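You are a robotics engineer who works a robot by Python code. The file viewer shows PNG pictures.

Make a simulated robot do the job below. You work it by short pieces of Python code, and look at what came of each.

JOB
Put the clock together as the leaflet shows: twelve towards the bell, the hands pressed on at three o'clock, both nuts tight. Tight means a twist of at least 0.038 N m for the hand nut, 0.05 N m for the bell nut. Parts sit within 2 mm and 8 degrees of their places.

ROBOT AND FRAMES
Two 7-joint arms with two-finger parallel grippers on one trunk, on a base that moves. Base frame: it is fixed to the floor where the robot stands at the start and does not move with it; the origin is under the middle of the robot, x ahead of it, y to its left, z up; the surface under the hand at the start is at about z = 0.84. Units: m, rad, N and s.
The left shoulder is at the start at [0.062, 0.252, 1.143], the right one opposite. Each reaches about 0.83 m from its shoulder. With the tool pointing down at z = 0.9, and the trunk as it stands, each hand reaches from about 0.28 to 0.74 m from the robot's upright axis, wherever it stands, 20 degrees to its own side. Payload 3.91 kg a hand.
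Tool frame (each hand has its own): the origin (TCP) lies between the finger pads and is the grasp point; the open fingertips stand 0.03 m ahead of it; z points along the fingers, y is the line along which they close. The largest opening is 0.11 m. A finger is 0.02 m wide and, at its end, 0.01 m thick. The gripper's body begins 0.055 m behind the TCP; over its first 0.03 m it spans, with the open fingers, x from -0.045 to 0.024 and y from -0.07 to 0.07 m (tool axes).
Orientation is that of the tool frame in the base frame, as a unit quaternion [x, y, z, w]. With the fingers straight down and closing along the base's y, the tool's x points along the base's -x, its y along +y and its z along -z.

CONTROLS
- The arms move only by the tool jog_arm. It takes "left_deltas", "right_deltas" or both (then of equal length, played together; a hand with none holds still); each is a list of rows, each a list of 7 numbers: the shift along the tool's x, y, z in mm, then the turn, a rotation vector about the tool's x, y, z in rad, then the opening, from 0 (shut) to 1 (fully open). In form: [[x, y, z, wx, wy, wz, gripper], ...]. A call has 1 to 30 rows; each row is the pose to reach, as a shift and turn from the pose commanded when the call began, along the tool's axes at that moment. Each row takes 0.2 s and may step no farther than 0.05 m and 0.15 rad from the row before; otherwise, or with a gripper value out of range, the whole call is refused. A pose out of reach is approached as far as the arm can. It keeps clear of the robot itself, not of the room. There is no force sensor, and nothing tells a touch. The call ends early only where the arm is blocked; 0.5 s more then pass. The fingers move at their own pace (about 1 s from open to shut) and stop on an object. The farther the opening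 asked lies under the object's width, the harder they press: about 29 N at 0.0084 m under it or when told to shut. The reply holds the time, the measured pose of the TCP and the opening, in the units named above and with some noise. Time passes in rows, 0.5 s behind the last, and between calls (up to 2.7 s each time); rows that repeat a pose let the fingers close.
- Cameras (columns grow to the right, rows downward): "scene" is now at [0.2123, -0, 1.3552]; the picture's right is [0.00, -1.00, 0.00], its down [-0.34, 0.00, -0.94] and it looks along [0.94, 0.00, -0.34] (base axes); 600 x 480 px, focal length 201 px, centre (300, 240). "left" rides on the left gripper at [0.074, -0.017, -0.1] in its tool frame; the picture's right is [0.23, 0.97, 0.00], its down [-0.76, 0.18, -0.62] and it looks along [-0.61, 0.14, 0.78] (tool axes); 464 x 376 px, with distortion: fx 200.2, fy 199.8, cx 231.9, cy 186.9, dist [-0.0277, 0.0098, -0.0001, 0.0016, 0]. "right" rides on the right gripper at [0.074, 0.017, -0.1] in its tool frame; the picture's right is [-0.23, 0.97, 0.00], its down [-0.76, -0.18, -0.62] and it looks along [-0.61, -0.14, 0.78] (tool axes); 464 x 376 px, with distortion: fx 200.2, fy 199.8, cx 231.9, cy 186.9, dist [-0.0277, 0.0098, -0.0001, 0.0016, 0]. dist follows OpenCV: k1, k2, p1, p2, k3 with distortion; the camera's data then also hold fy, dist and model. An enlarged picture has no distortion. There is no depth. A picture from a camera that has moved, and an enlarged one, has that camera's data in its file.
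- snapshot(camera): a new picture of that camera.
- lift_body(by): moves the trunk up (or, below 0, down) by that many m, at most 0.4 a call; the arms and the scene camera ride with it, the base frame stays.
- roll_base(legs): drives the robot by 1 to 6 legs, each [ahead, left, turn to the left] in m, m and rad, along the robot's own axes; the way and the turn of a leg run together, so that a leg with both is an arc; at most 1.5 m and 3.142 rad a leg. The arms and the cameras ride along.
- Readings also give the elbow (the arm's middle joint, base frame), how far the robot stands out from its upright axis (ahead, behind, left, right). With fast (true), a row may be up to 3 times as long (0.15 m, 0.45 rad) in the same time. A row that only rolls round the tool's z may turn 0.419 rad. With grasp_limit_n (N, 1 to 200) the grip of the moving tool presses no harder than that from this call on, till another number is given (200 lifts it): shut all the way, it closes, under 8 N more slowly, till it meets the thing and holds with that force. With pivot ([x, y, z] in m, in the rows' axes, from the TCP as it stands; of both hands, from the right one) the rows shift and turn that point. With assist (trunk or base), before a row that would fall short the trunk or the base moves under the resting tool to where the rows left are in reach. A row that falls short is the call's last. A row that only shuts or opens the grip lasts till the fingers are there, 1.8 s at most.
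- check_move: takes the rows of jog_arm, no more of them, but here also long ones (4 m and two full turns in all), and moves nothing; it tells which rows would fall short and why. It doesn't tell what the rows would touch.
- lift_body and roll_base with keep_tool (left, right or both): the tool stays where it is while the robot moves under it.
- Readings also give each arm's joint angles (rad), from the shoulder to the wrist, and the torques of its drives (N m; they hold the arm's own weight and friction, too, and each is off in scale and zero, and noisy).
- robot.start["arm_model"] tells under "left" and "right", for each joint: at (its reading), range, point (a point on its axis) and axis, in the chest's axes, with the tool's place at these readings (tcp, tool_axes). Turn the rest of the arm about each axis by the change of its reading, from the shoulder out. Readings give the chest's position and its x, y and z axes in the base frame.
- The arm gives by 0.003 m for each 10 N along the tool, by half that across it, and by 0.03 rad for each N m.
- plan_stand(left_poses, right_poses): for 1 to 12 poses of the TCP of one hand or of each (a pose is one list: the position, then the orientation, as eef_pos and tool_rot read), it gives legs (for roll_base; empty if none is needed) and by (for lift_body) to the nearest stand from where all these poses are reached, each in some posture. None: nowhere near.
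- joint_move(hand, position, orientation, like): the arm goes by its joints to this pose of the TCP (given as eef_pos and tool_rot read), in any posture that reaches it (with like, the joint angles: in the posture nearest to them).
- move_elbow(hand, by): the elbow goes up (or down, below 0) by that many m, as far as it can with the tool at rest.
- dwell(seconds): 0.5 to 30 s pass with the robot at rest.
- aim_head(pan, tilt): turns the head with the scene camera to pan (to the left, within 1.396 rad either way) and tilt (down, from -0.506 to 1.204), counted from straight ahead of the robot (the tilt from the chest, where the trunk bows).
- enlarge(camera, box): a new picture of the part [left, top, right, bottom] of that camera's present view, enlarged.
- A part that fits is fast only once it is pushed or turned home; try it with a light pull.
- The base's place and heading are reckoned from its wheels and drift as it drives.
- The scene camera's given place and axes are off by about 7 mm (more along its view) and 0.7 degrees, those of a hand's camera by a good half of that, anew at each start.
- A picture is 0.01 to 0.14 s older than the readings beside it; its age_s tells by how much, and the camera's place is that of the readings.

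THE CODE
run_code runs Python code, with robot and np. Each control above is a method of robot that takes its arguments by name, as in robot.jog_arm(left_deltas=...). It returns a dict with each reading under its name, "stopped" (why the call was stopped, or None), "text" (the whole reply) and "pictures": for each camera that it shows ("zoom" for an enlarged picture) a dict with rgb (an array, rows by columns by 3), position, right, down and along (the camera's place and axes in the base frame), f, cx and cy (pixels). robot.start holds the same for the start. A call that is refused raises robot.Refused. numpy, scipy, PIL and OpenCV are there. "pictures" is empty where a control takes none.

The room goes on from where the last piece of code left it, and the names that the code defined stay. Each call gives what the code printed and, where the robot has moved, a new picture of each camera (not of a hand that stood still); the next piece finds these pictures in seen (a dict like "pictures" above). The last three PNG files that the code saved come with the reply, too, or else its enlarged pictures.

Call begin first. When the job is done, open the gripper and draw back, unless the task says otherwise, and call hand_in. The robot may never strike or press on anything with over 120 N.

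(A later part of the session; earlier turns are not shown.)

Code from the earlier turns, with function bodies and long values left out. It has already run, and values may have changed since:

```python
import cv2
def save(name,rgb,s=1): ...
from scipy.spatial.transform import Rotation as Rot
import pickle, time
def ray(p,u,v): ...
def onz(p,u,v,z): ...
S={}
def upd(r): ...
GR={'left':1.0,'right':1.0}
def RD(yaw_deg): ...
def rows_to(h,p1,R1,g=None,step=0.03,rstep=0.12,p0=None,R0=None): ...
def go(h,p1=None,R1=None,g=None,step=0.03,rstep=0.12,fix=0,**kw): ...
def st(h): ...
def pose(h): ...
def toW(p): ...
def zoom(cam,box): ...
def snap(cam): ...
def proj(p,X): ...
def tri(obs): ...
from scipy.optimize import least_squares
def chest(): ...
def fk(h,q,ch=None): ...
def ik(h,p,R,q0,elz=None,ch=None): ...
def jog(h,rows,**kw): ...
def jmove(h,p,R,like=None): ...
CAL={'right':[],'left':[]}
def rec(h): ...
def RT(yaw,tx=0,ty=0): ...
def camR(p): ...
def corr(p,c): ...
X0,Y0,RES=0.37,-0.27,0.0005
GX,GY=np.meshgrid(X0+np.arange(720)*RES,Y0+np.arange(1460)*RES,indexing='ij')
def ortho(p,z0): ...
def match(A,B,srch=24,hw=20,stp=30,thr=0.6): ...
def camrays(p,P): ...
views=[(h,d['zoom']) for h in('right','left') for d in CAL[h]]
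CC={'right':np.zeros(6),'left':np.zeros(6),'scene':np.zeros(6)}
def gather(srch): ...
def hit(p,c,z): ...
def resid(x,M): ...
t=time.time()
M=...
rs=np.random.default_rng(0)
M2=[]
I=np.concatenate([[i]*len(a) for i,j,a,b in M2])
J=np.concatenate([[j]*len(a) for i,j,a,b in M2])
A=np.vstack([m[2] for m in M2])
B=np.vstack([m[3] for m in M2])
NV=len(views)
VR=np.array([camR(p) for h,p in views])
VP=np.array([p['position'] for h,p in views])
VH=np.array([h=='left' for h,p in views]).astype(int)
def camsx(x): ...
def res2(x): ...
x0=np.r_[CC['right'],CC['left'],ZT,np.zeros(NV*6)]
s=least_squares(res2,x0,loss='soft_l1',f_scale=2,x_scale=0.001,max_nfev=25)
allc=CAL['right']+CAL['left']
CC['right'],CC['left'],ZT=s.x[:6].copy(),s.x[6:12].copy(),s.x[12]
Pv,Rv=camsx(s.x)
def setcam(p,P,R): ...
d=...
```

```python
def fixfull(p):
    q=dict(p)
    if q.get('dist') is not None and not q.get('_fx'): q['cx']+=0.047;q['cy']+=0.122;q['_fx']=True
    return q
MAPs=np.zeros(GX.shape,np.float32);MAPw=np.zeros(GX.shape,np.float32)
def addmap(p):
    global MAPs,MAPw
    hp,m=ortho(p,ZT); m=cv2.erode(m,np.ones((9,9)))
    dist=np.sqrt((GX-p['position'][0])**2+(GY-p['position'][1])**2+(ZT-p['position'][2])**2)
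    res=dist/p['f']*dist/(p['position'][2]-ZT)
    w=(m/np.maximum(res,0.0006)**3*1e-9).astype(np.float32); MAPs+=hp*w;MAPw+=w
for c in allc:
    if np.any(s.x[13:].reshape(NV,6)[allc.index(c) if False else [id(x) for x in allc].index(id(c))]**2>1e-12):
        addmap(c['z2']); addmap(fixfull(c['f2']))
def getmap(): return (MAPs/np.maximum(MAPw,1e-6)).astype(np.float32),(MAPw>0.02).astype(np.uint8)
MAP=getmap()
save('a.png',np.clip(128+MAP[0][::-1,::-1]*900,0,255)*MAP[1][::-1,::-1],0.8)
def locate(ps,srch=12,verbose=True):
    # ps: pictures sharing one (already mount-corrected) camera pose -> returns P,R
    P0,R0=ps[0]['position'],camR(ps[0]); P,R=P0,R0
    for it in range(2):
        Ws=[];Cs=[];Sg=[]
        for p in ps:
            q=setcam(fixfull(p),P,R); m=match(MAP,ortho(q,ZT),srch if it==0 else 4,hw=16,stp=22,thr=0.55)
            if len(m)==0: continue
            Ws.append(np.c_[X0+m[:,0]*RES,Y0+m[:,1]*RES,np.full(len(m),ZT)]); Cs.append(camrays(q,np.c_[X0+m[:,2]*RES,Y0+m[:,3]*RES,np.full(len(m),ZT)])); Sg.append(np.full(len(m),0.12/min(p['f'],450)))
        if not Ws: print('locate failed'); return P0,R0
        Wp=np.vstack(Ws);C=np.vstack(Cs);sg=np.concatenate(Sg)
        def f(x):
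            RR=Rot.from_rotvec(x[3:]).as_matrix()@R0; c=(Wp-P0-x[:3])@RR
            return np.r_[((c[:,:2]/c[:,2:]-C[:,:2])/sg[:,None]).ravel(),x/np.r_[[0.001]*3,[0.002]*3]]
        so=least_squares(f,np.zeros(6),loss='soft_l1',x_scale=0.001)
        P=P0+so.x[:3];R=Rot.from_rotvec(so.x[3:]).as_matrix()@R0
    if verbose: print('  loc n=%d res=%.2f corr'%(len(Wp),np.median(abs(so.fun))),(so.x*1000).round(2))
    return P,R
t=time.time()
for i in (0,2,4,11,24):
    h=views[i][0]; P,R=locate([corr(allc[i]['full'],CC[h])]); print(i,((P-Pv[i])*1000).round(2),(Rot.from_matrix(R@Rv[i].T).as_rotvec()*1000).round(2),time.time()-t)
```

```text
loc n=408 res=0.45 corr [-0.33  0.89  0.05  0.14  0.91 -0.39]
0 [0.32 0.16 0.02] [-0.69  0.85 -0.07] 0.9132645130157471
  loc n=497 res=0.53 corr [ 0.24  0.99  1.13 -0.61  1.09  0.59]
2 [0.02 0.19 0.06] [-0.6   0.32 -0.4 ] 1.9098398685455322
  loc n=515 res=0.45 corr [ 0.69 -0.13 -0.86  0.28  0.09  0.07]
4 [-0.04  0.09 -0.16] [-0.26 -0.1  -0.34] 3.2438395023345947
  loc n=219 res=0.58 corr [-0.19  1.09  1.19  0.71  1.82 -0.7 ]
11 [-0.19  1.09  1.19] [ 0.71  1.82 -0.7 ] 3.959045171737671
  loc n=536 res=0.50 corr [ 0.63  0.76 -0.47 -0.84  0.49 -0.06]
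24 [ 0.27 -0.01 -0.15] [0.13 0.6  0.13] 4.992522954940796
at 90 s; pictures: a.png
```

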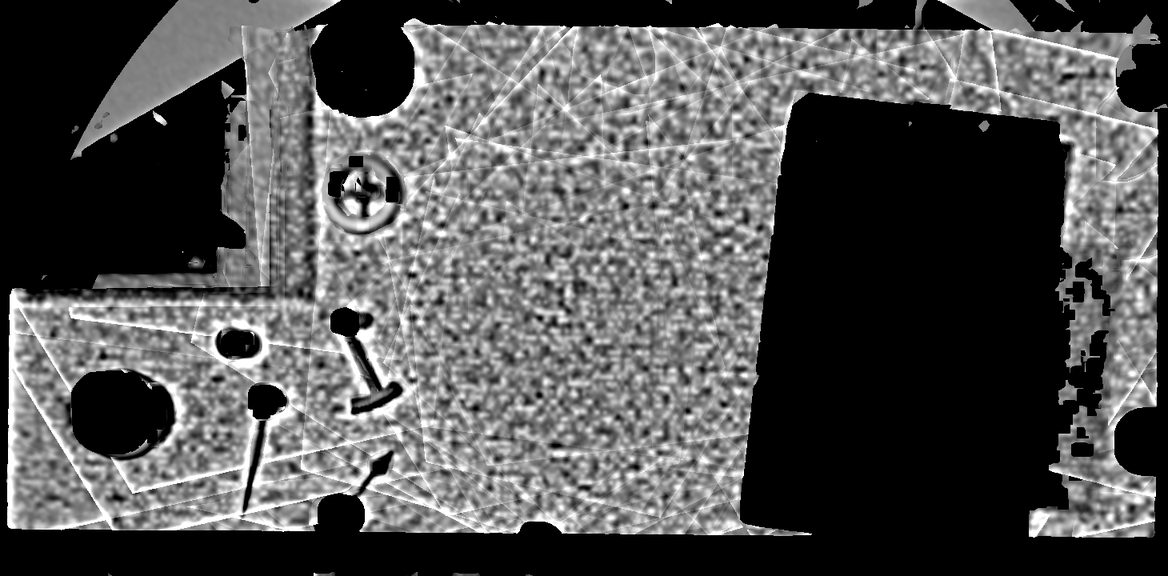

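```python
def ortho(p,z0):
    P=np.stack([GX.ravel(),GY.ravel(),np.full(GX.size,z0)],1)
    dep=(P-p['position'])@p['along']
    c=(P-p['position'])@camR(p); far=(np.hypot(c[:,0],c[:,1])>1.6*c[:,2])
    uv=proj(p,P); uv[(dep<0.03)|far]=-100; uv=uv.reshape(*GX.shape,2).astype(np.float32)
    im=cv2.remap(p['rgb'].astype(np.float32),uv[...,0]-0.5,uv[...,1]-0.5,cv2.INTER_LINEAR,borderValue=0)
    b=cv2.GaussianBlur(im,(0,0),1.5); r_,g_,b_=b[...,0],b[...,1],b[...,2]
    m=(g_>30)&(g_>r_*1.03)&(g_<r_*1.32)&(b_>0.82*g_)&(b_<1.05*g_)&(GX>0.386)&(GX<0.715)
    m=cv2.morphologyEx(m.astype(np.uint8),cv2.MORPH_CLOSE,np.ones((3,3)))
    m=cv2.erode(m,np.ones((7,7))); mf=m.astype(np.float32)
    g=np.log(im.mean(2)+5).astype(np.float32)
    G=lambda a,s_:cv2.GaussianBlur(a*mf,(0,0),s_)/np.maximum(cv2.GaussianBlur(mf,(0,0),s_),1e-3)
    return (G(g,1.5)-G(g,7))*mf,m
for rep in range(2):
    for i,c in enumerate(allc):
        h=views[i][0]; P,R=locate([corr(c['full'],CC[h]),corr(c['zoom'],CC[h])],verbose=False)
        c['z2']=setcam(c['zoom'],P,R); c['f2']=fixfull(setcam(c['full'],P,R))
    MAPs[:]=0;MAPw[:]=0
    for c in allc: addmap(c['z2']); addmap(c['f2'])
    MAP=getmap()
save('a.png',np.clip(128+MAP[0][::-1,::-1]*900,0,255)*MAP[1][::-1,::-1],0.6)
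def vcam(p,X,mm,n=400,up=(0,0,1)):
    # virtual camera at p's place looking at X, window mm wide
    X=np.array(X,float); a=X-p['position']; D=np.linalg.norm(a); a/=D
    r_=np.cross(a,np.array(up,float)); r_/=np.linalg.norm(r_); d_=np.cross(a,r_)
    q=dict(position=p['position'],right=r_,down=d_,along=a,f=n*D/(mm/1000),cx=n/2,cy=n/2)
    u,v=np.meshgrid(np.arange(n)+0.5,np.arange(n)+0.5)
    Pw=p['position']+a+((u-n/2)/q['f'])[...,None]*r_+((v-n/2)/q['f'])[...,None]*d_
    uv=proj(p,Pw.reshape(-1,3)).reshape(n,n,2).astype(np.float32)
    q['rgb']=cv2.remap(p['rgb'],uv[...,0]-0.5,uv[...,1]-0.5,cv2.INTER_CUBIC); return q
def gam(im,g=0.6): return (255*(im/255.)**g).astype(np.uint8)
for i in (0,1,2,10,11,24,25): print(i,allc[i]['z2']['position'])
```

```text
0 [ 0.4263 -0.0685  1.1421]
1 [ 0.4866 -0.0695  1.1211]
2 [ 0.4492 -0.0806  1.1209]
10 [0.4623 0.0268 1.1328]
11 [ 0.4456 -0.0247  1.1158]
24 [ 0.4206 -0.0716  1.1157]
25 [ 0.4422 -0.021   1.1188]
at 90 s; pictures: a.png
```

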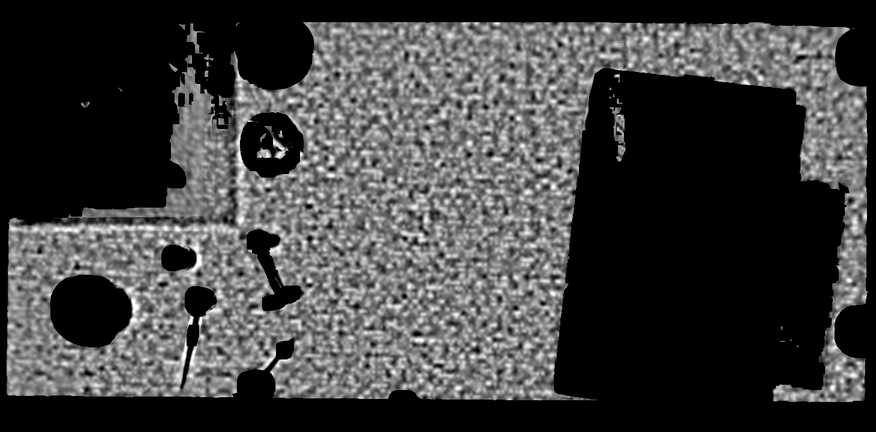

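```python
CAMT={'right':np.array([0.074,0.017,-0.1]),'left':np.array([0.074,-0.017,-0.1])}
# nominal camera rotation in the tool frame, from readings
CRN={}
for h in CAL:
    CRN[h]=Rot.from_matrix(np.array([c['pose'][1].as_matrix().T@camR(c['full']) for c in CAL[h]])).mean().as_matrix()
    CAMT[h]=np.mean([c['pose'][1].inv().apply(c['full']['position']-c['pose'][0]) for c in CAL[h]],0)
    print(h,CAMT[h],CRN[h])
def camInTool(h):
    return CAMT[h]+CRN[h]@CC[h][:3], CRN[h]@Rot.from_rotvec(CC[h][3:]).as_matrix()
def toolFromCam(h,P,R):
    t,Rc=camInTool(h); Rt=R@Rc.T; return P-Rt@t,Rot.from_matrix(Rt)
def rawpose(h,f):
    Rt=camR(f)@CRN[h].T; return f['position']-Rt@CAMT[h],Rot.from_matrix(Rt)
class View:
    def __init__(s_,h,loc=True,verbose=True):
        s_.h=h; f=snap(h); s_.raw=f; s_.P,s_.R=(lambda q:(q['position'],camR(q)))(corr(f,CC[h]))
        if loc:
            box={'scene':[150,170,420,386]}.get(h,[100,0,360,210])
            z=zoom(h,box); s_.P,s_.R=locate([corr(f,CC[h]),corr(z,CC[h])],srch=24 if h=='scene' else 12,verbose=verbose); s_.wide=setcam(z,s_.P,s_.R)
        s_.full=fixfull(setcam(f,s_.P,s_.R)); s_.z=[]
        if h!='scene': s_.tp,s_.tR=toolFromCam(h,s_.P,s_.R)
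    def at(s_,X,mm):
        X=np.array(X,float); u,v=proj(s_.full,X); D=(X-s_.P)@s_.full['along']
        H,W=s_.full['rgb'].shape[:2]
        hw=max(s_.full['f']*mm/2000/D*1.25,W/12*0.9); hh=hw*H/W
        u=np.clip(u,hw,W-hw); v=np.clip(v,hh,H-hh)
        z=setcam(zoom(s_.h,[u-hw,v-hh,u+hw,v+hh]),s_.P,s_.R); s_.z.append(z); return z
def lookpose(h,X,dist,az,el):
    # camera at distance dist from X, looking along heading az (deg), el deg off vertical
    t,_=camInTool(h); d=np.array([0,0,0.06])-t; d/=np.linalg.norm(d)
    a=np.array([np.sin(np.radians(el))*np.cos(np.radians(az)),np.sin(np.radians(el))*np.sin(np.radians(az)),-np.cos(np.radians(el))])
    l=np.array([-np.sin(np.radians(az)),np.cos(np.radians(az)),0])
    R,_=Rot.align_vectors([a,l],[d,[0,1,0]],weights=[1e4,1])
    return np.array(X)-a*dist-R.apply(t),R
PIN=dict(centre=[0.507,-0.086,0.955],minute=[0.485,-0.058,0.915],steel=[0.478,-0.11,0.92])
VW=[]
for az,el in((-90,55),(-45,55)):
    p,R=lookpose('left',[0.51,-0.07,0.92],0.25,az,el); print(p,R.apply([0,0,1]))
    r=go('left',p+[0,0,0.03],R); r=go('left',p,R); st('left'); upd(robot.dwell(seconds=0.5))
    v=View('left'); VW.append(v)
    for X in([0.49,-0.06,0.91],[0.507,-0.086,0.93],[0.478,-0.11,0.91],[0.55,-0.05,0.905],[0.62,-0.1,0.92]): v.at(X,60)
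save('a.png',gam(np.vstack([np.hstack([z['rgb'] for z in v.z[1:4]]) for v in VW])))
```

```text
right [ 0.0742  0.0166 -0.0996] [[-0.228  -0.7615 -0.6067]
 [ 0.9737 -0.1785 -0.1418]
 [-0.0003 -0.6231  0.7822]]
left [ 0.0738 -0.0171 -0.0998] [[ 0.2276 -0.7616 -0.6067]
 [ 0.9738  0.178   0.1418]
 [-0.0001 -0.6231  0.7822]]
[0.5141 0.0212 1.0143] [-0.0685 -0.5044 -0.8608]
left p [0.514  0.021  1.0158] yaw -92.06 z [-0.0655 -0.5032 -0.8617] w 0.1099 q [1.951, 0.478, -1.377, 1.62, 1.805, -1.286, -0.508] t 93.7
  loc n=237 res=0.47 corr [ 0.88 -0.35 -0.35  0.59  1.41 -0.06]
[ 0.4484 -0.0026  1.0143] [ 0.3082 -0.4051 -0.8608]
left p [ 0.4486 -0.0008  1.0153] yaw -47.29 z [ 0.3043 -0.4047 -0.8623] w 0.1099 q [2.061, 0.496, -1.518, 2.086, 1.297, -1.204, 0.812] t 96.7
  loc n=439 res=0.32 corr [ 1.94  0.17 -0.34  0.89 -0.27 -1.4 ]
at 97 s; pictures: scene, left, a.png
```

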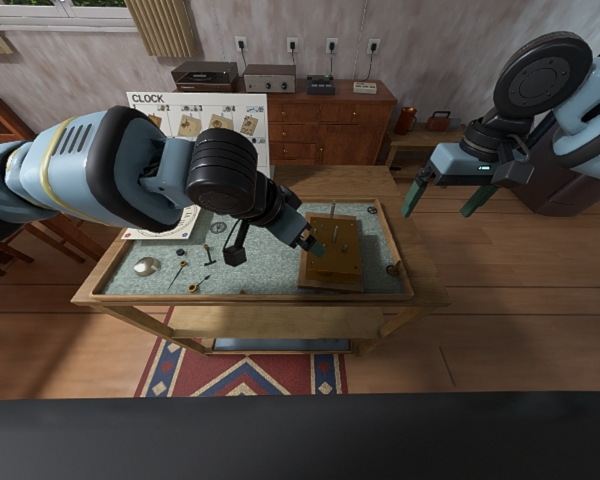

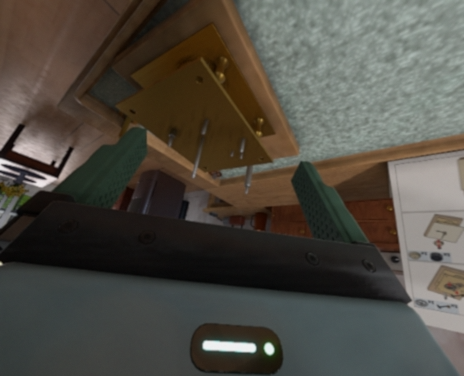

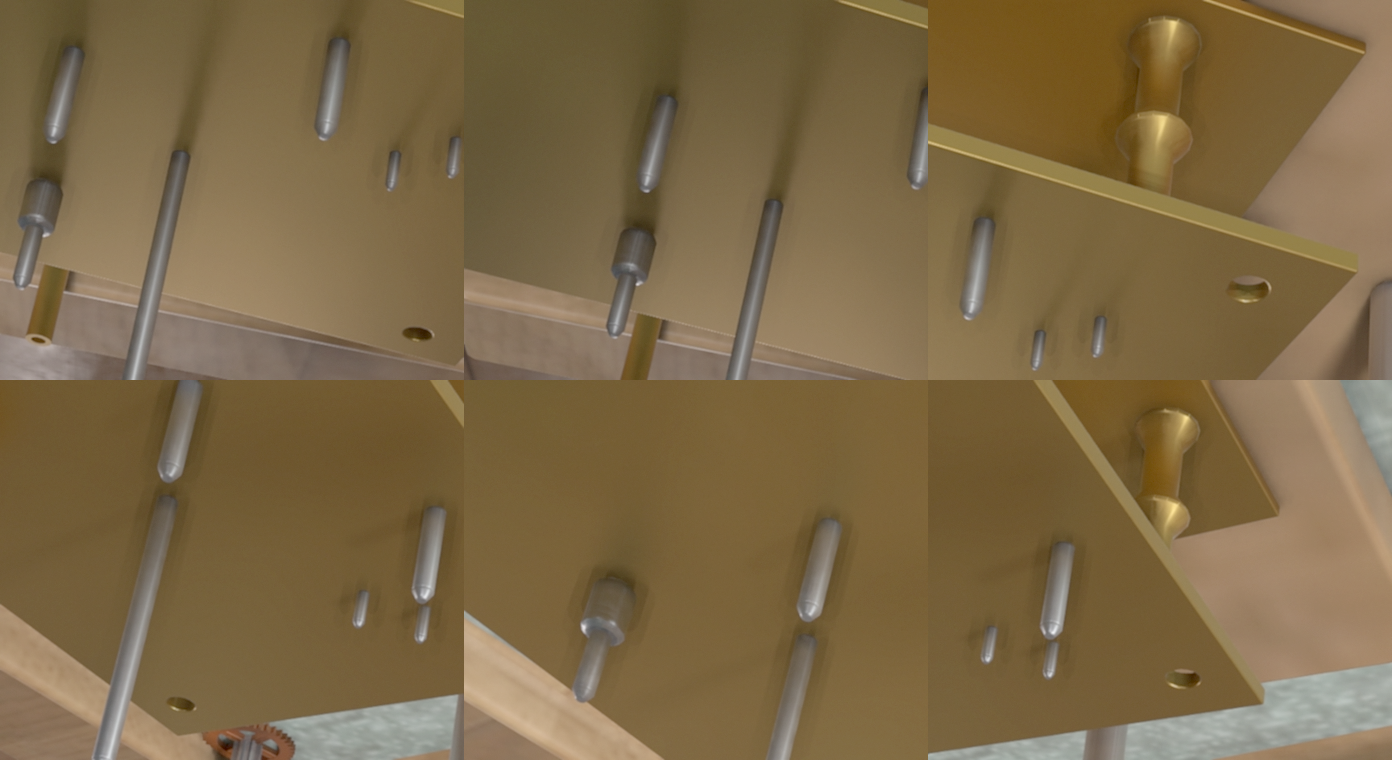

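```python
a,b=VW[0].z,VW[1].z
T=dict(minute=tri([(a[1],53,141),(b[1],169,101)]),cbase=tri([(a[1],180,154),(b[1],168,120)]),rack=tri([(a[1],324,138),(b[1],423,222)]),rbase=tri([(a[1],339,43),(b[1],435,131)]),
 bank1=tri([(a[1],390,189),(b[1],358,247)]),bank2=tri([(a[1],452,176),(b[1],421,262)]),steel=tri([(a[1],20,288),(b[2],117,320)]),hfr=tri([(a[1],417,334),(b[1],180,325)]),hfl=tri([(a[3],1249-928,289),(b[3],1183-928,299)]))
for k,v in T.items(): print(k,v)
from scipy.ndimage import map_coordinates
from scipy.optimize import minimize
def samp(img,uv): return map_coordinates(img,[uv[...,1]-0.5,uv[...,0]-0.5],order=1,mode='nearest')
def inside(p,X,mg=3):
    uv=np.atleast_2d(proj(p,X)); H,W=p['rgb'].shape[:2]
    return (uv[:,0]>mg)&(uv[:,0]<W-mg)&(uv[:,1]>mg)&(uv[:,1]<H-mg)
def steelness(p):
    im=p['rgb'].astype(float); return (im[...,2]+4)/(im[...,0]+4)
def pinoff(p,xy,z1,z2,w=0.0045):
    # lateral offset and width of a steel pin in one view
    c=np.r_[xy,(z1+z2)/2]; a=c-p['position']; l=np.cross([0,0,1],a); l/=np.linalg.norm(l)
    ss=np.arange(-w,w,0.00005); zs=np.linspace(z1,z2,15)
    X=np.r_[xy,0]+ss[None,:,None]*l+zs[:,None,None]*np.array([0,0,1])
    if not inside(p,X.reshape(-1,3)).all(): return None
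    pr=samp(steelness(p),proj(p,X.reshape(-1,3)).reshape(15,-1,2)).mean(0)
    bg=np.r_[pr[:8],pr[-8:]].mean(); pk=np.percentile(pr,80); th=(bg+pk)/2
    k=np.where(pr>th)[0]
    if pk-bg<0.15 or k[0]==0 or k[-1]==len(ss)-1: return None
    return l[:2],(ss[k[0]]+ss[k[-1]])/2,ss[k[-1]]-ss[k[0]]
pics=[z for v in VW for z in v.z]+[allc[i]['z2'] for i in (0,1,2,10,11,24,25)]
def fitpin(xy,z1,z2,pics,w=0.0045):
    xy=np.array(xy[:2],float)
    for it in range(2):
        o=[x for x in(pinoff(p,xy,z1,z2,w) for p in pics) if x is not None]
        A=np.array([x[0] for x in o]);bb=np.array([x[1] for x in o])
        d=least_squares(lambda d:(A@d-bb)*1000,np.zeros(2),loss='soft_l1',f_scale=0.1,x_scale=1e-3).x; xy=xy+d
    print(xy,'res',((A@d-bb)*1000).round(2),'w',(np.array([x[2] for x in o])*1000).round(1)); return xy
zp=T['cbase'][0][2]
PIN={}
PIN['minute']=fitpin(T['minute'][0],zp+0.006,zp+0.014,pics)
PIN['centre']=fitpin(T['cbase'][0],zp+0.03,zp+0.05,pics)
fitpin(T['cbase'][0],zp+0.005,zp+0.02,pics)
PIN['rack']=fitpin(T['rack'][0],zp+0.006,zp+0.014,pics)
PIN['steel']=fitpin(T['steel'][0],zp+0.019,zp+0.024,pics)
```

```text
minute (array([ 0.475 , -0.0684,  0.9383]), array([0.0011, 0.0011]))
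cbase (array([ 0.4954, -0.0947,  0.9191]), array([0.0523, 0.0523]))
rack (array([ 0.5207, -0.0506,  0.9385]), array([0.037, 0.037]))
rbase (array([ 0.5206, -0.0509,  0.919 ]), array([0.0501, 0.0501]))
bank1 (array([ 0.5362, -0.0791,  0.9273]), array([0.0126, 0.0126]))
bank2 (array([ 0.5461, -0.0707,  0.9273]), array([0.0506, 0.0506]))
steel (array([ 0.4676, -0.1172,  0.944 ]), array([0.111, 0.111]))
hfr (array([ 0.5566, -0.1522,  0.9193]), array([0.079, 0.079]))
hfl (array([ 0.5686, -0.0538,  0.9189]), array([0.0049, 0.0049]))
[ 0.4748 -0.0684] res [-0.   -0.08 -0.03  0.05  0.05  0.1  -0.08  0.13  0.05 -0.   -0.3  -0.05] w [3.5 3.4 3.4 3.9 3.9 3.9 4.  3.7 4.  4.  3.7 4.1]
[ 0.4957 -0.0949] res [ 0.13  0.05  0.04  0.02 -0.01 -0.07 -0.07 -0.07] w [3.8 4.1 3.9 4.  4.1 4.1 4.  4. ]
[ 0.4956 -0.0947] res [-0.12 -0.07  0.17  0.22 -0.17  0.04  0.    0.01 -0.01 -0.05 -0.01] w [2.9 2.9 3.8 3.8 3.9 4.  4.  4.1 4.2 4.  4.1]
[ 0.5209 -0.0507] res [ 0.01 -0.04 -0.11  0.18  0.21 -0.11 -0.01  0.07 -0.04  0.05 -0.16 -0.05] w [3.4 3.4 3.2 3.9 3.9 4.1 3.9 4.2 4.2 4.  4.  4.1]
[ 0.4675 -0.1172] res [ 0.02  0.    0.06  0.15 -0.03 -0.07 -0.12  0.  ] w [3.5 3.7 4.6 5.4 3.8 3.9 4.  4. ]
at 97 s; pictures: none, as the robot has not moved
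```

```python
v=VW[1]
zs=[v.at([0.4957,-0.0949,0.96],60),v.at([0.59,-0.105,0.94],70),v.at([0.43,-0.07,0.919],70),v.at([0.42,-0.135,0.919],70)]
p,R=lookpose('left',[0.53,-0.09,0.94],0.26,-95,58)
r=go('left',p+[0,0,0.02],R); st('left'); upd(robot.dwell(seconds=0.5)); v=View('left'); VW.append(v)
zs+=[v.at([0.4957,-0.0949,0.96],60),v.at([0.59,-0.105,0.94],70),v.at([0.43,-0.04,0.919],70),v.at([0.42,-0.135,0.919],70)]
save('a.png',gam(np.vstack([np.hstack([z['rgb'] for z in zs[:4]]),np.hstack([z['rgb'] for z in zs[4:]])])))
r=go('left',[0.48,0.25,1.07],RD(0))
```

```text
left p [0.5432 0.0118 1.0541] yaw -97.47 z [-0.1249 -0.5382 -0.8335] w 0.1099 q [1.986, 0.393, -1.325, 1.407, 1.916, -1.377, -0.707] t 99.1
  loc n=129 res=0.36 corr [ 0.5  -0.93  0.98  0.95 -0.14 -0.95]
at 103 s; pictures: scene, left, a.png
```

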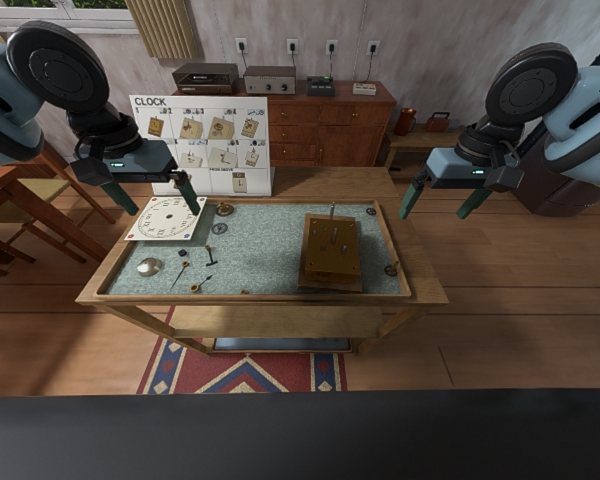

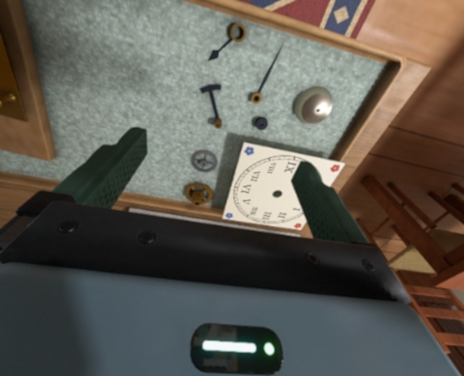

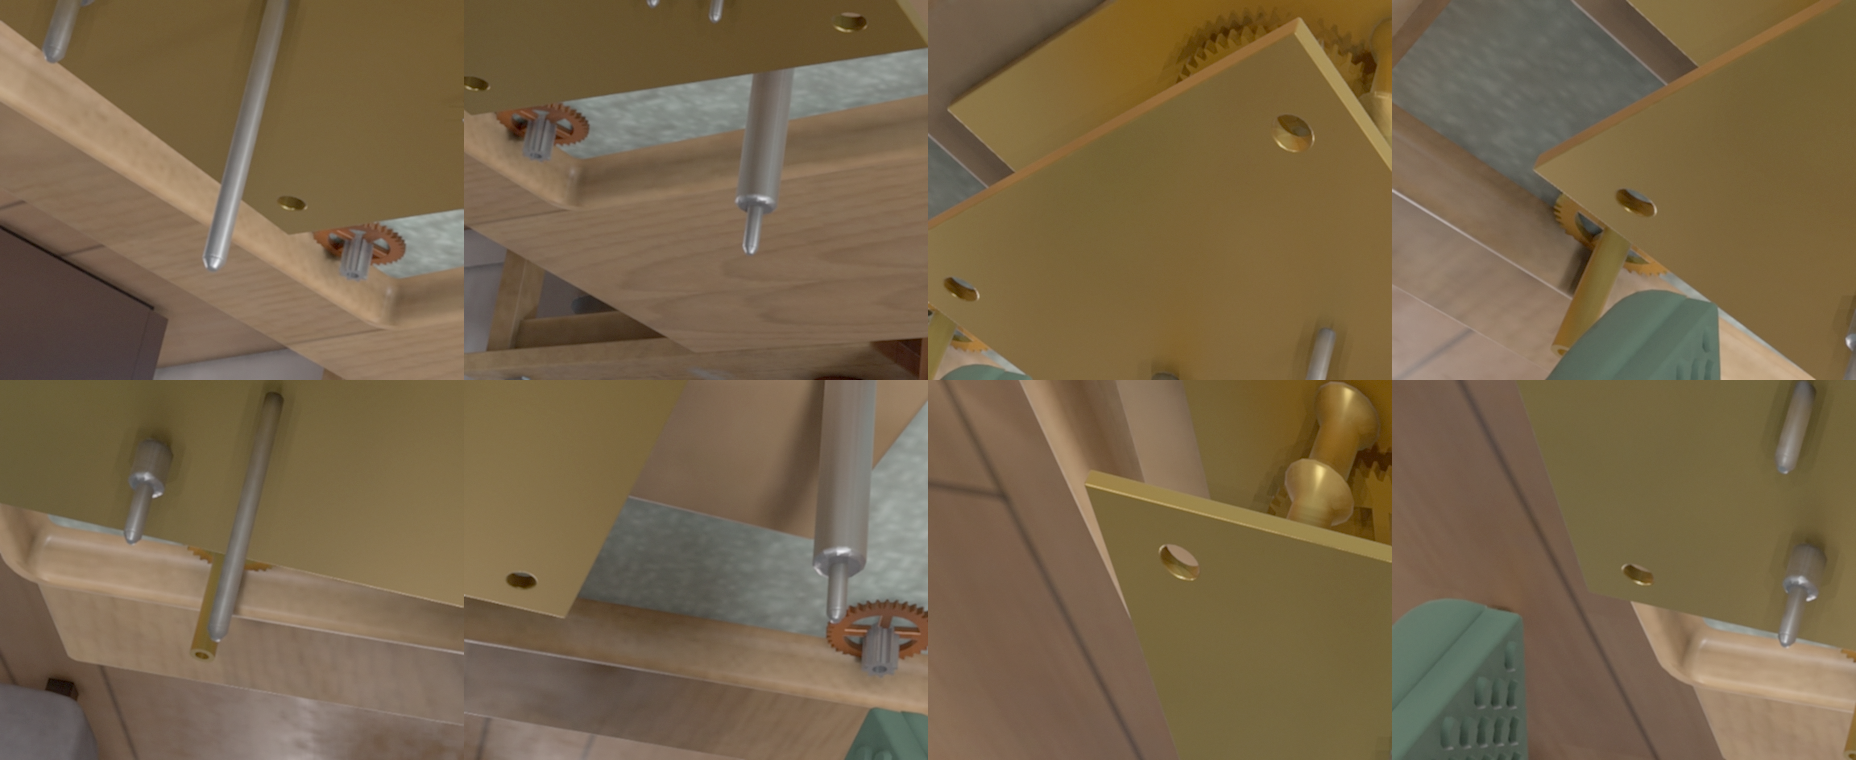

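```python
T.update(ctip=tri([(zs[0],211,268),(zs[4],216,260)]),btip=tri([(zs[1],286,252),(zs[5],372,241)]),bsh=tri([(zs[1],291,205),(zs[5],375,181)]),hnl=tri([(zs[2],365,133),(zs[6],251,182)]),hnr=tri([(zs[3],244,203),(zs[7],245,194)]),mw=tri([(zs[0],353,273),(zs[5],416,288)]))
for k in('ctip','btip','bsh','hnl','hnr','mw'): print(k,T[k])
def settle(): upd(robot.dwell(seconds=0.5))
Xm=T['mw'][0]; Xc=np.array([0.452,-0.243,0.87])
MW=[];CW=[]
for az,el in((0,25),(-50,40)):
    p,R=lookpose('right',Xm,0.25,az,el); print(p)
    r=go('right',p,R); st('right'); settle(); v=View('right'); MW.append(v.at(Xm,70))
save('a.png',gam(np.hstack([vcam(z,Xm,70,600)['rgb'] for z in MW])))
```

```text
ctip (array([ 0.4956, -0.0953,  0.9754]), array([0.0071, 0.0071]))
btip (array([ 0.6208, -0.1099,  0.9434]), array([0.2366, 0.2366]))
bsh (array([ 0.6205, -0.1096,  0.9299]), array([0.4409, 0.4409]))
hnl (array([ 0.4344, -0.0377,  0.9189]), array([0.137, 0.137]))
hnr (array([ 0.4228, -0.1357,  0.9192]), array([0.2193, 0.2193]))
mw (array([ 0.6811, -0.2586,  0.8626]), array([0.0737, 0.0737]))
[ 0.6509 -0.2649  0.9867]
right p [ 0.6495 -0.2654  0.9876] yaw 3.05 z [ 0.0045  0.1055 -0.9944] w 0.1101 q [1.988, 0.525, -1.478, 0.988, 1.606, -1.585, 0.408] t 104.9
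  loc n=155 res=0.26 corr [-1.46  2.32 -0.33  0.74  0.77 -0.47]
[ 0.6369 -0.2156  0.9747]
right p [ 0.6377 -0.217   0.9757] yaw -47.16 z [ 0.2415 -0.1319 -0.9614] w 0.1101 q [2.032, 0.531, -1.611, 1.354, 1.328, -1.48, 1.648] t 107.6
  loc n=116 res=0.39 corr [-1.79  2.73  0.02 -0.69  0.02 -0.05]
at 108 s; pictures: scene, right, a.png
```

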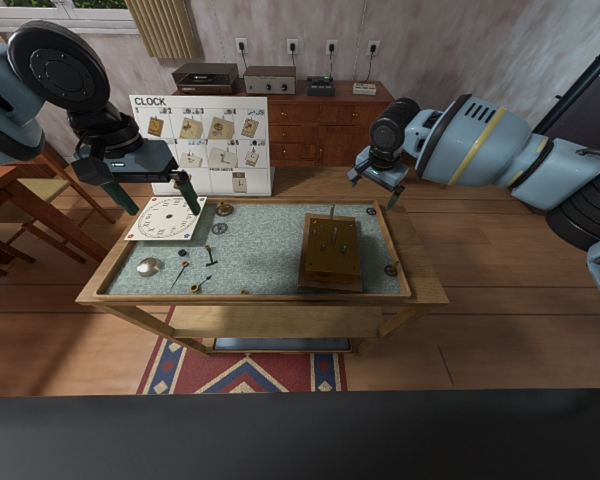

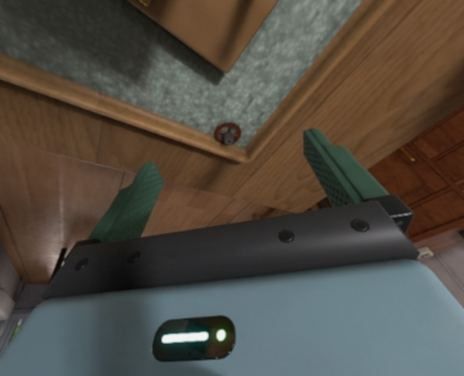

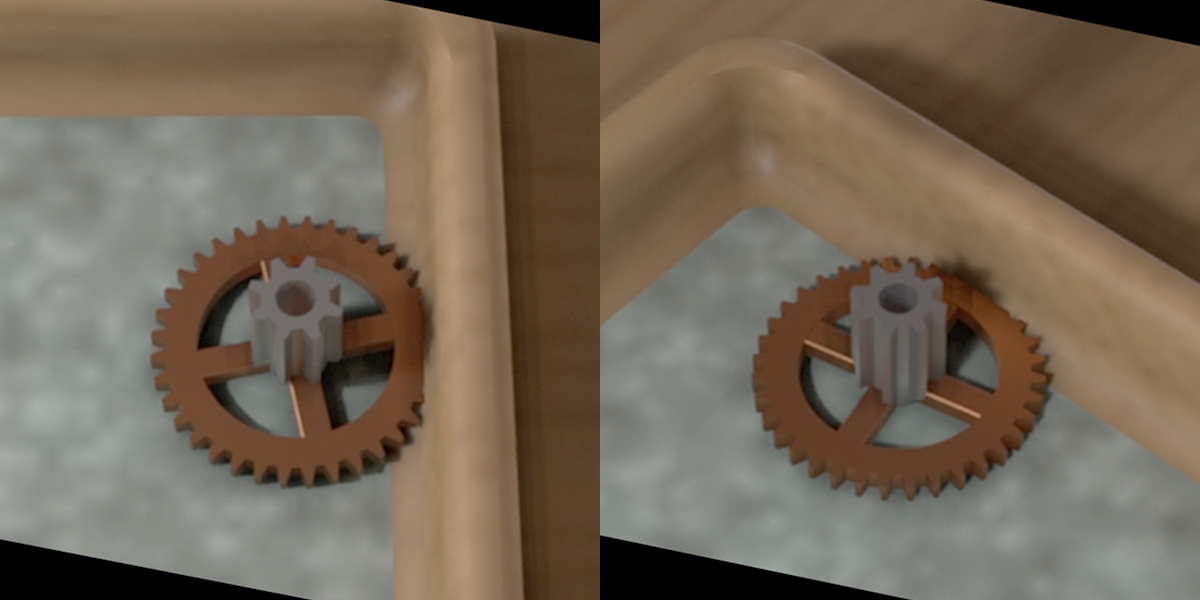

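```python
def rel(h,d=(0,0,0),w=(0,0,0),g=None,n=None,hold=0,R0=None,step=0.02,**kw):
    # d, w in work frame, relative to the commanded pose
    R0=R0 or pose(h)[1]; d=R0.inv().apply(np.array(d,float)); w=R0.inv().apply(np.array(w,float))
    g=GR[h] if g is None else g
    n=n or int(max(1,np.ceil(np.linalg.norm(d)/step),np.ceil(np.linalg.norm(w)/0.12)))
    rows=[list(map(float,np.r_[d*1000*i/n,w*i/n,g])) for i in range(1,n+1)]
    return jog(h,rows+[rows[-1]]*hold,**kw)
def tq(h): return np.array(S[h+'_joint torques'])
r=go('right',[0.55,-0.2,1.06],RD(0)); r=go('right',[0.5,0.08,1.05],RD(20),g=0.1); r=go('right',[0.5,0.08,0.90],RD(20)); settle()
v=View('right'); p0=v.tp; print(v.tp,pose('right')[0],(v.tR*RD(20).inv()).as_rotvec()*1000)
cum=np.zeros(3)
for d in ([0.001,0,0],[0.001,0,0],[-0.001,0,0],[-0.001,0,0],[0,0.0005,0],[0,0.0005,0],[0,-0.0005,0],[0,-0.0005,0],[0,0,-0.005],[0,0,-0.005],[0,0,-0.005]):
    rel('right',d,hold=1); cum+=d; v=View('right',verbose=False)
    print('cmd',cum*1000,'true',((v.tp-p0)*1000).round(2),'read',((pose('right')[0]-p0)*1000).round(2),(v.tR*RD(20).inv()).as_rotvec().round(4)*1000,tq('right'))
```

```text
loc n=413 res=0.27 corr [-0.48 -0.31 -0.19  1.09  0.73 -0.55]
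[0.5004 0.0802 0.9012] [0.5001 0.0812 0.9001] [ 2.4094  2.496  -1.5512]
cmd [1. 0. 0.] true [ 1.33 -0.33  0.62] read [1.57 1.15 0.54] [ 2.3  1.7 -1.5] [17.78 -0.97  5.56  0.25  0.1   0.16 -0.01]
cmd [2. 0. 0.] true [ 2.1  -0.35  0.26] read [ 1.53  0.48 -0.36] [ 2.3  2.3 -1.4] [17.62 -0.91  5.67  0.27  0.08  0.08  0.04]
cmd [1. 0. 0.] true [ 1.17 -0.85  0.16] read [ 1.04 -0.69 -0.86] [ 2.3  2.7 -1.5] [18.39 -0.43  5.27  0.53  0.    0.16  0.11]
cmd [0. 0. 0.] true [ 0.24 -1.07  0.21] read [ 0.99 -0.82 -0.46] [ 2.4  2.5 -1.7] [17.96 -0.24  5.58  0.49  0.01  0.08  0.09]
cmd [0.  0.5 0. ] true [ 0.26 -0.56  0.24] read [ 0.68 -0.09 -0.06] [ 2.4  2.3 -2.1] [17.78 -0.77  5.8   0.26  0.1   0.02  0.02]
cmd [0. 1. 0.] true [ 0.04 -0.15  0.2 ] read [ 0.55 -0.03 -0.06] [ 2.4  2.5 -1.7] [18.01 -1.07  5.74  0.74  0.05  0.09  0.04]
cmd [0.  0.5 0. ] true [-0.01 -0.11  0.22] read [ 0.51  0.06 -0.06] [ 2.4  2.5 -1.6] [18.39 -0.95  5.71  0.54  0.08  0.08  0.1 ]
cmd [0. 0. 0.] true [-0.12 -0.73  0.21] read [ 0.15 -0.63 -0.56] [ 2.3  2.6 -1.3] [18.31 -0.27  5.49  0.63  0.06  0.08  0.08]
cmd [ 0.  0. -5.] true [-0.01 -1.16 -4.99] read [-0.35 -1.49 -4.96] [ 2.1  2.6 -1.8] [17.65 -0.22  5.3   0.87  0.03  0.19  0.04]
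cmd [  0.   0. -10.] true [ 0.08 -1.25 -9.91] read [ -0.87  -0.52 -10.46] [ 2.3  2.5 -1.7] [17.92 -1.53  5.57  0.32  0.02  0.16  0.02]
cmd [  0.   0. -15.] true [ -0.5   -1.2  -14.23] read [ -0.6   -1.16 -14.86] [ 2.5  2.1 -1.9] [17.4  -1.17  5.37  0.43  0.09  0.13  0.01]
at 121 s; pictures: scene, right, 234_zoom.png, 237_zoom.png, 240_zoom.png
```

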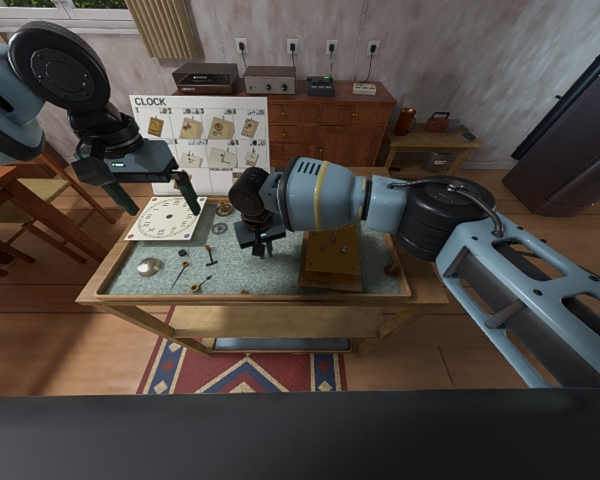

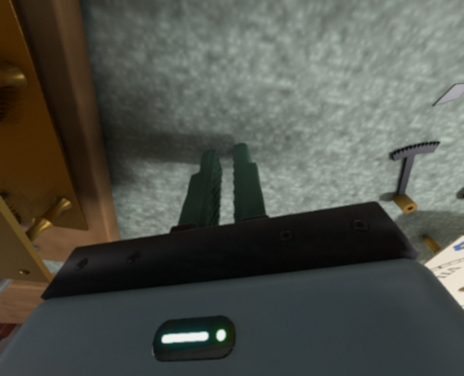

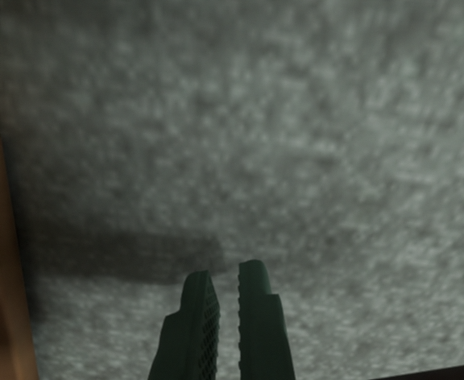

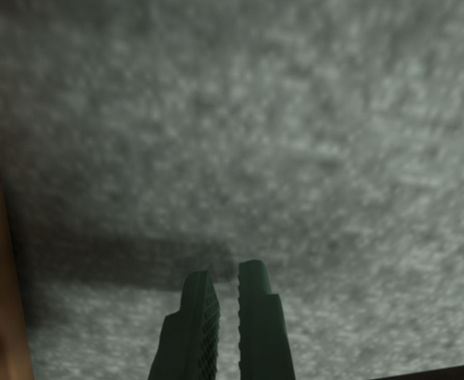

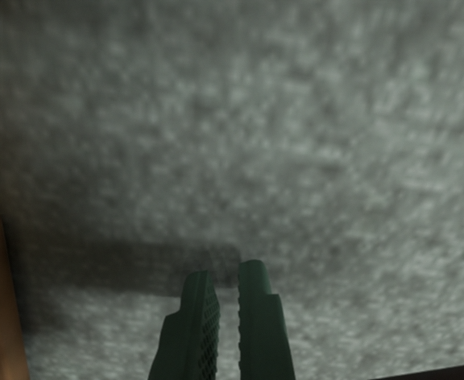

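```python
def force(h,t0,t1=None):
    # force on the tool (work frame) from the change of drive torques
    t1=tq(h) if t1 is None else t1
    p,R,pts,ax=fk(h,S[h+'_joint angles']); J=np.cross(ax,p-pts)
    w=1/np.array([.45,.45,.3,.3,.12,.12,.08])
    return -np.linalg.lstsq(J*w[:,None],(t1-t0)*w,rcond=None)[0]
def tqavg(h,n=3):
    o=[tq(h)]
    for i in range(n-1): settle(); o.append(tq(h))
    return np.mean(o,0)
rel('right',[0,0,-0.004],hold=1); t0=tqavg('right'); v=View('right',verbose=False); print(v.tp)
for i in range(12):
    rel('right',[0,0,-0.001],hold=1); v=View('right',verbose=False); F=force('right',t0)
    print(i,v.tp,pose('right')[0],F.round(1))
    if F[2]>6: break
rel('right',[0,0,0.03]); 
save('a.png',np.zeros((8,8,3)))
```

```text
[0.4999 0.0791 0.8826]
0 [0.5    0.079  0.8818] [0.501  0.0788 0.8808] [-0.  -0.3 -0.5]
1 [0.4999 0.079  0.8807] [0.4994 0.0797 0.88  ] [-0.1 -0.6  0.2]
2 [0.4999 0.079  0.8796] [0.5002 0.0793 0.8785] [-0.2 -0.6  0.7]
3 [0.4999 0.079  0.8785] [0.4997 0.0785 0.8773] [-0.2 -0.3  0.4]
4 [0.4999 0.079  0.8783] [0.4997 0.0785 0.8774] [ 0.6  0.2 -0.9]
5 [0.4999 0.0789 0.8772] [0.4995 0.0797 0.8758] [-0.4 -0.8  1.2]
6 [0.4999 0.079  0.877 ] [0.4994 0.0797 0.8757] [ 0.5 -0.2  1.8]
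7 [0.4999 0.079  0.877 ] [0.4994 0.0797 0.8757] [ 0.5 -0.7  2.9]
8 [0.4999 0.079  0.877 ] [0.4994 0.0797 0.8757] [-0.1 -1.1  4.7]
9 [0.4999 0.0791 0.877 ] [0.4994 0.0798 0.8757] [-0.3 -1.6  7.2]
at 128 s; pictures: scene, right, a.png
```

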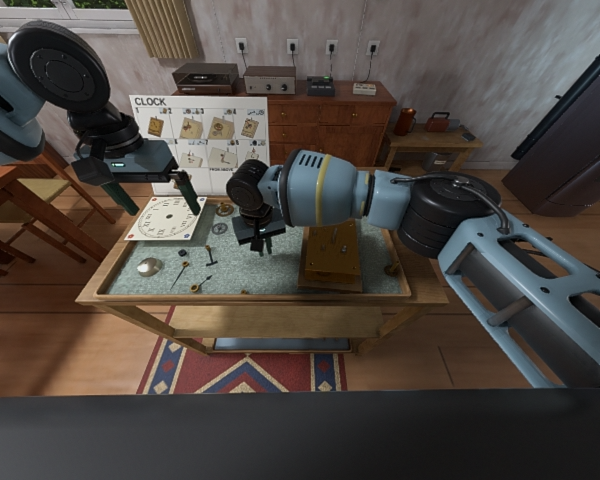

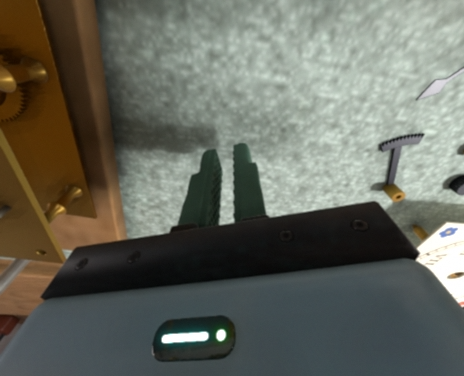

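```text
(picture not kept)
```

```python
r=go('right',[0.5,0.05,0.92],RD(-10),g=0.2); r=go('right',[0.5,0.05,0.90],RD(-10)); settle()
vr=View('right'); print(vr.tp,S['right_gripper_width'])
p,R=lookpose('left',vr.tp+[0,0,-0.02],0.30,-80,62); print(p)
r=go('left',p,R); settle(); vl=View('left'); vr=View('right'); print(vr.tp)
def draw(p,lines,col=(255,0,0),im=None,s=1):
    im=(p['rgb'] if im is None else im).copy()
    for L in lines:
        uv=np.atleast_2d(proj(p,np.array(L)))*s-0.5
        cv2.polylines(im,[np.round(uv*16).astype(np.int32)],False,col,1,cv2.LINE_AA,4)
    return im
def fingers(v,w):
    return [v.tp+v.tR.apply(np.array([[-.01,y,-.02],[-.01,y,.03],[.01,y,.03],[.01,y,-.02]])) for y in(-w/2,w/2)]
X=vr.tp+[0,0,-0.01]
q=vcam(vl.at(X,90),X,90,600); q2=vcam(vr.at(X+[0,0,-0.01],60),X+[0,0,-0.01],60,600)
w=S['right_gripper_width']
save('a.png',np.hstack([draw(q,fingers(vr,w),im=gam(q['rgb'])),draw(q2,fingers(vr,w),im=gam(q2['rgb']))]))
```

```text
loc n=359 res=0.37 corr [-0.34  1.    0.14  0.17 -0.93 -0.5 ]
[0.4995 0.0511 0.9015] 0.0225
[0.4781 0.1958 0.9875]
  loc n=906 res=0.31 corr [ 2.17 -2.14  0.67  3.    0.5  -0.57]
  loc n=352 res=0.35 corr [-0.38  0.9   0.1   0.52 -0.93 -0.56]
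[0.4994 0.0511 0.9015]
at 135 s; pictures: scene, right, left, a.png
```

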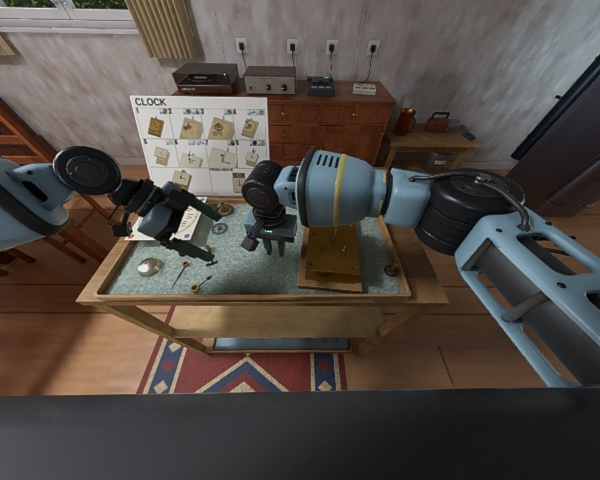

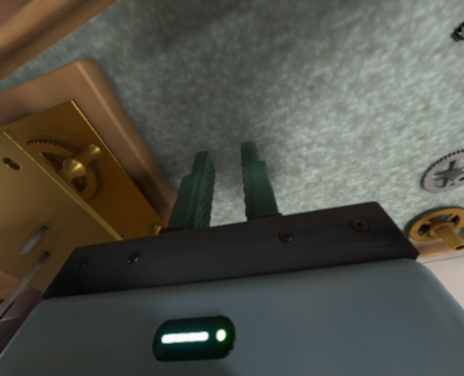

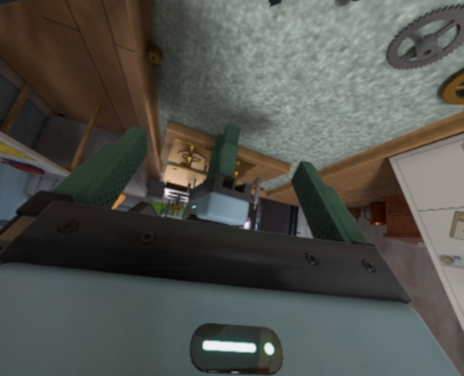

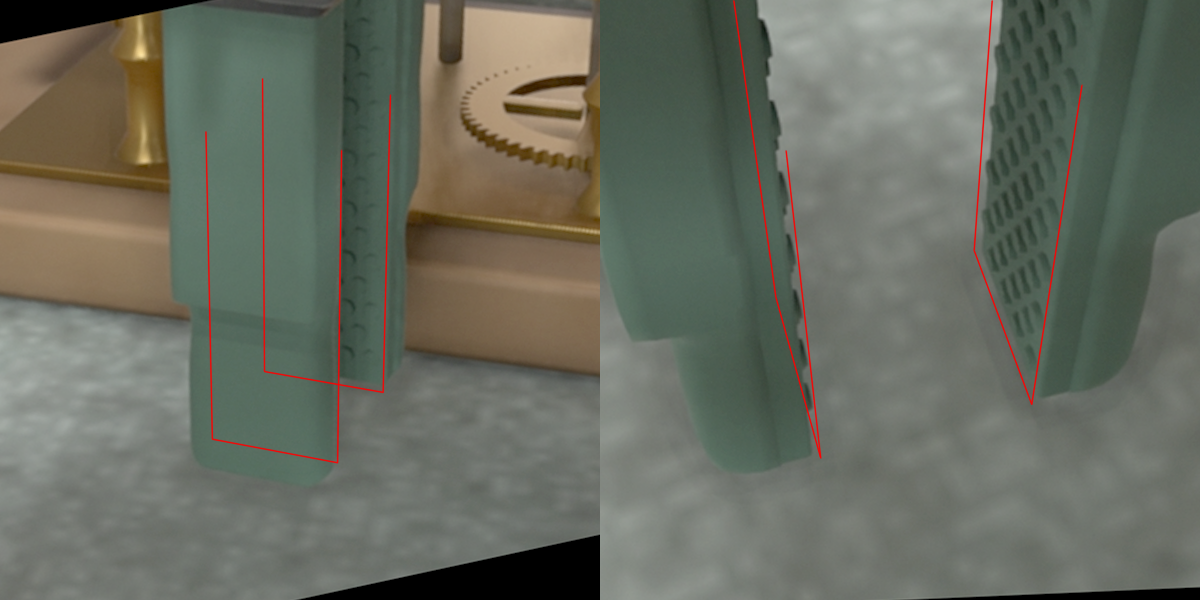

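```python
q0,q1=[vcam(z,Xm,70,600) for z in MW]
Xm2,e=tri([(q0,296,298),(q1,299,298)]); print(Xm2,e)
def servo(h,p,R,tol=0.00035,rtol=0.003,n=5,off=None,verbose=True):
    # bring the point off (tool frame) to p, using the located camera
    off=np.zeros(3) if off is None else np.array(off)
    for i in range(n+1):
        v=View(h,verbose=False); w=(R*v.tR.inv()).as_rotvec()
        e=np.array(p)-(v.tp+v.tR.apply(off))
        if (np.linalg.norm(e[:2])<tol and abs(e[2])<2*tol and np.linalg.norm(w)<rtol) or i==n: break
        if np.linalg.norm(w)<rtol*0.7: w=np.zeros(3); d=e
        else: d=np.array(p)-R.apply(off)-v.tp
        if np.linalg.norm(d)>0.02: print('servo: too far',d); break
        rel(h,d*(1 if i==0 else 0.85),w,hold=1,R0=v.tR)
    if verbose: print('servo',h,'it',i,'err mm',(e*1000).round(2),'mrad',(w*1000).round(1),'tcp',v.tp)
    return v
def gw(mm): return mm/110.
r=go('left',[0.48,0.28,1.05],RD(-30))
r=go('right',[0.5,0.05,1.05],RD(-10)); r=go('right',[0.64,-0.25,1.05],RD(-60),g=gw(24)); r=go('right',[Xm2[0],Xm2[1],0.92],RD(-90)); st('right')
v=servo('right',[Xm2[0],Xm2[1],0.912],RD(-90))
def circ(c,r,n=48): 
    a=np.linspace(0,2*np.pi,n+1); return np.array(c)+r*np.c_[np.cos(a),np.sin(a),0*a]
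q=vcam(v.at(Xm2,70),Xm2,70,600)
save('a.png',draw(q,[circ(Xm2,0.0023),circ(Xm2,0.0055),circ([*Xm2[:2],0.8505],0.0168)],im=gam(q['rgb'])))
```

```text
[ 0.6809 -0.2581  0.8636] [0.0168 0.0168]
right p [ 0.6811 -0.256   0.9191] yaw -89.74 z [ 0.0044 -0.0005 -1.    ] w 0.0235 q [1.939, 0.326, -1.599, 0.67, 1.569, -1.489, 1.911] t 142.8
servo right it 5 err mm [-0.44 -1.22  0.24] mrad [-3.9 -3.4 -3.4] tcp [ 0.6813 -0.2569  0.9118]
at 146 s; pictures: scene, right, left, a.png
```

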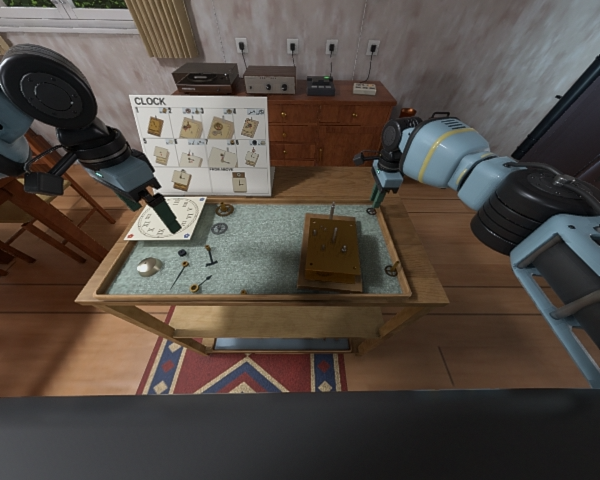

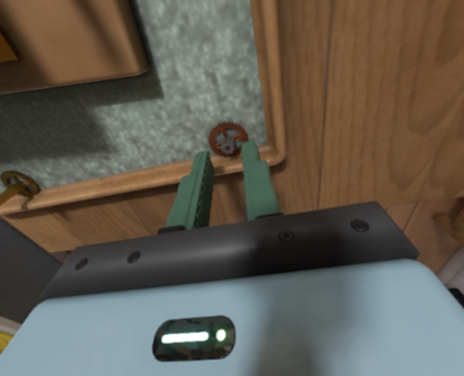

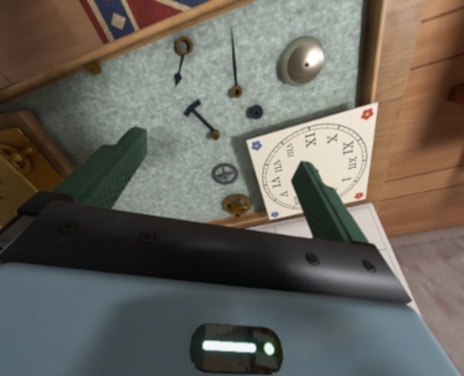

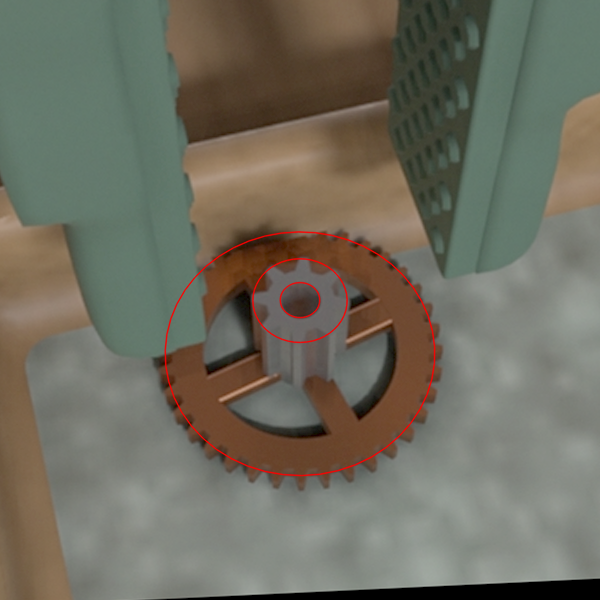

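```python
def servo(h,p,R,tol=0.00035,rtol=0.006,n=5,off=None,verbose=True,ztol=None):
    off=np.zeros(3) if off is None else np.array(off); log=[]
    for i in range(n+1):
        v=View(h,verbose=False); w=(R*v.tR.inv()).as_rotvec()
        e=np.array(p)-(v.tp+v.tR.apply(off)); log.append(np.r_[e,w]*1000)
        if (np.linalg.norm(e[:2])<tol and abs(e[2])<(ztol or 2*tol) and np.linalg.norm(w)<rtol) or i==n: break
        if np.linalg.norm(w)<rtol: w=np.zeros(3); d=e
        else: w=w*0.8; d=np.array(p)-(Rot.from_rotvec(w)*v.tR).apply(off)-v.tp
        if np.linalg.norm(d)>0.02: print('servo: too far',d); break
        rel(h,d*(1 if np.linalg.norm(d)>0.002 else 0.8),w,hold=1,R0=v.tR)
    if verbose: print('servo',h,'tcp',v.tp,'\n',np.array(log).round(2))
    return v
rel('right',[-0.0004,-0.0008,-0.02],step=0.008)
v=servo('right',[Xm2[0],Xm2[1],0.889],RD(-90),tol=0.0007,n=3)
t0=tqavg('right')
rel('right',[0,0,0.8815-v.tp[2]],step=0.004,hold=1); v=View('right'); print(v.tp,force('right',t0))
q=vcam(v.at(Xm2,70),Xm2,70,600)
save('a.png',draw(q,[circ(Xm2,0.0023),circ(Xm2,0.0055)],im=gam(q['rgb'])))
```

```text
servo right tcp [ 0.6809 -0.2581  0.889 ] 
 [[-0.03  0.49 -2.81 -3.86 -3.77 -2.1 ]
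 [-0.14  0.48 -0.79 -4.05 -3.98 -2.15]
 [-0.17 -0.62  0.58 -3.88 -3.95 -2.67]
 [ 0.02 -0.   -0.04 -2.96  5.6  -3.48]]
  loc n=82 res=0.45 corr [-2.27  4.13  1.18 -0.31  1.31 -1.85]
[ 0.6808 -0.258   0.882 ] [-0.3438  0.2578 -0.2787]
at 151 s; pictures: scene, right, a.png
```

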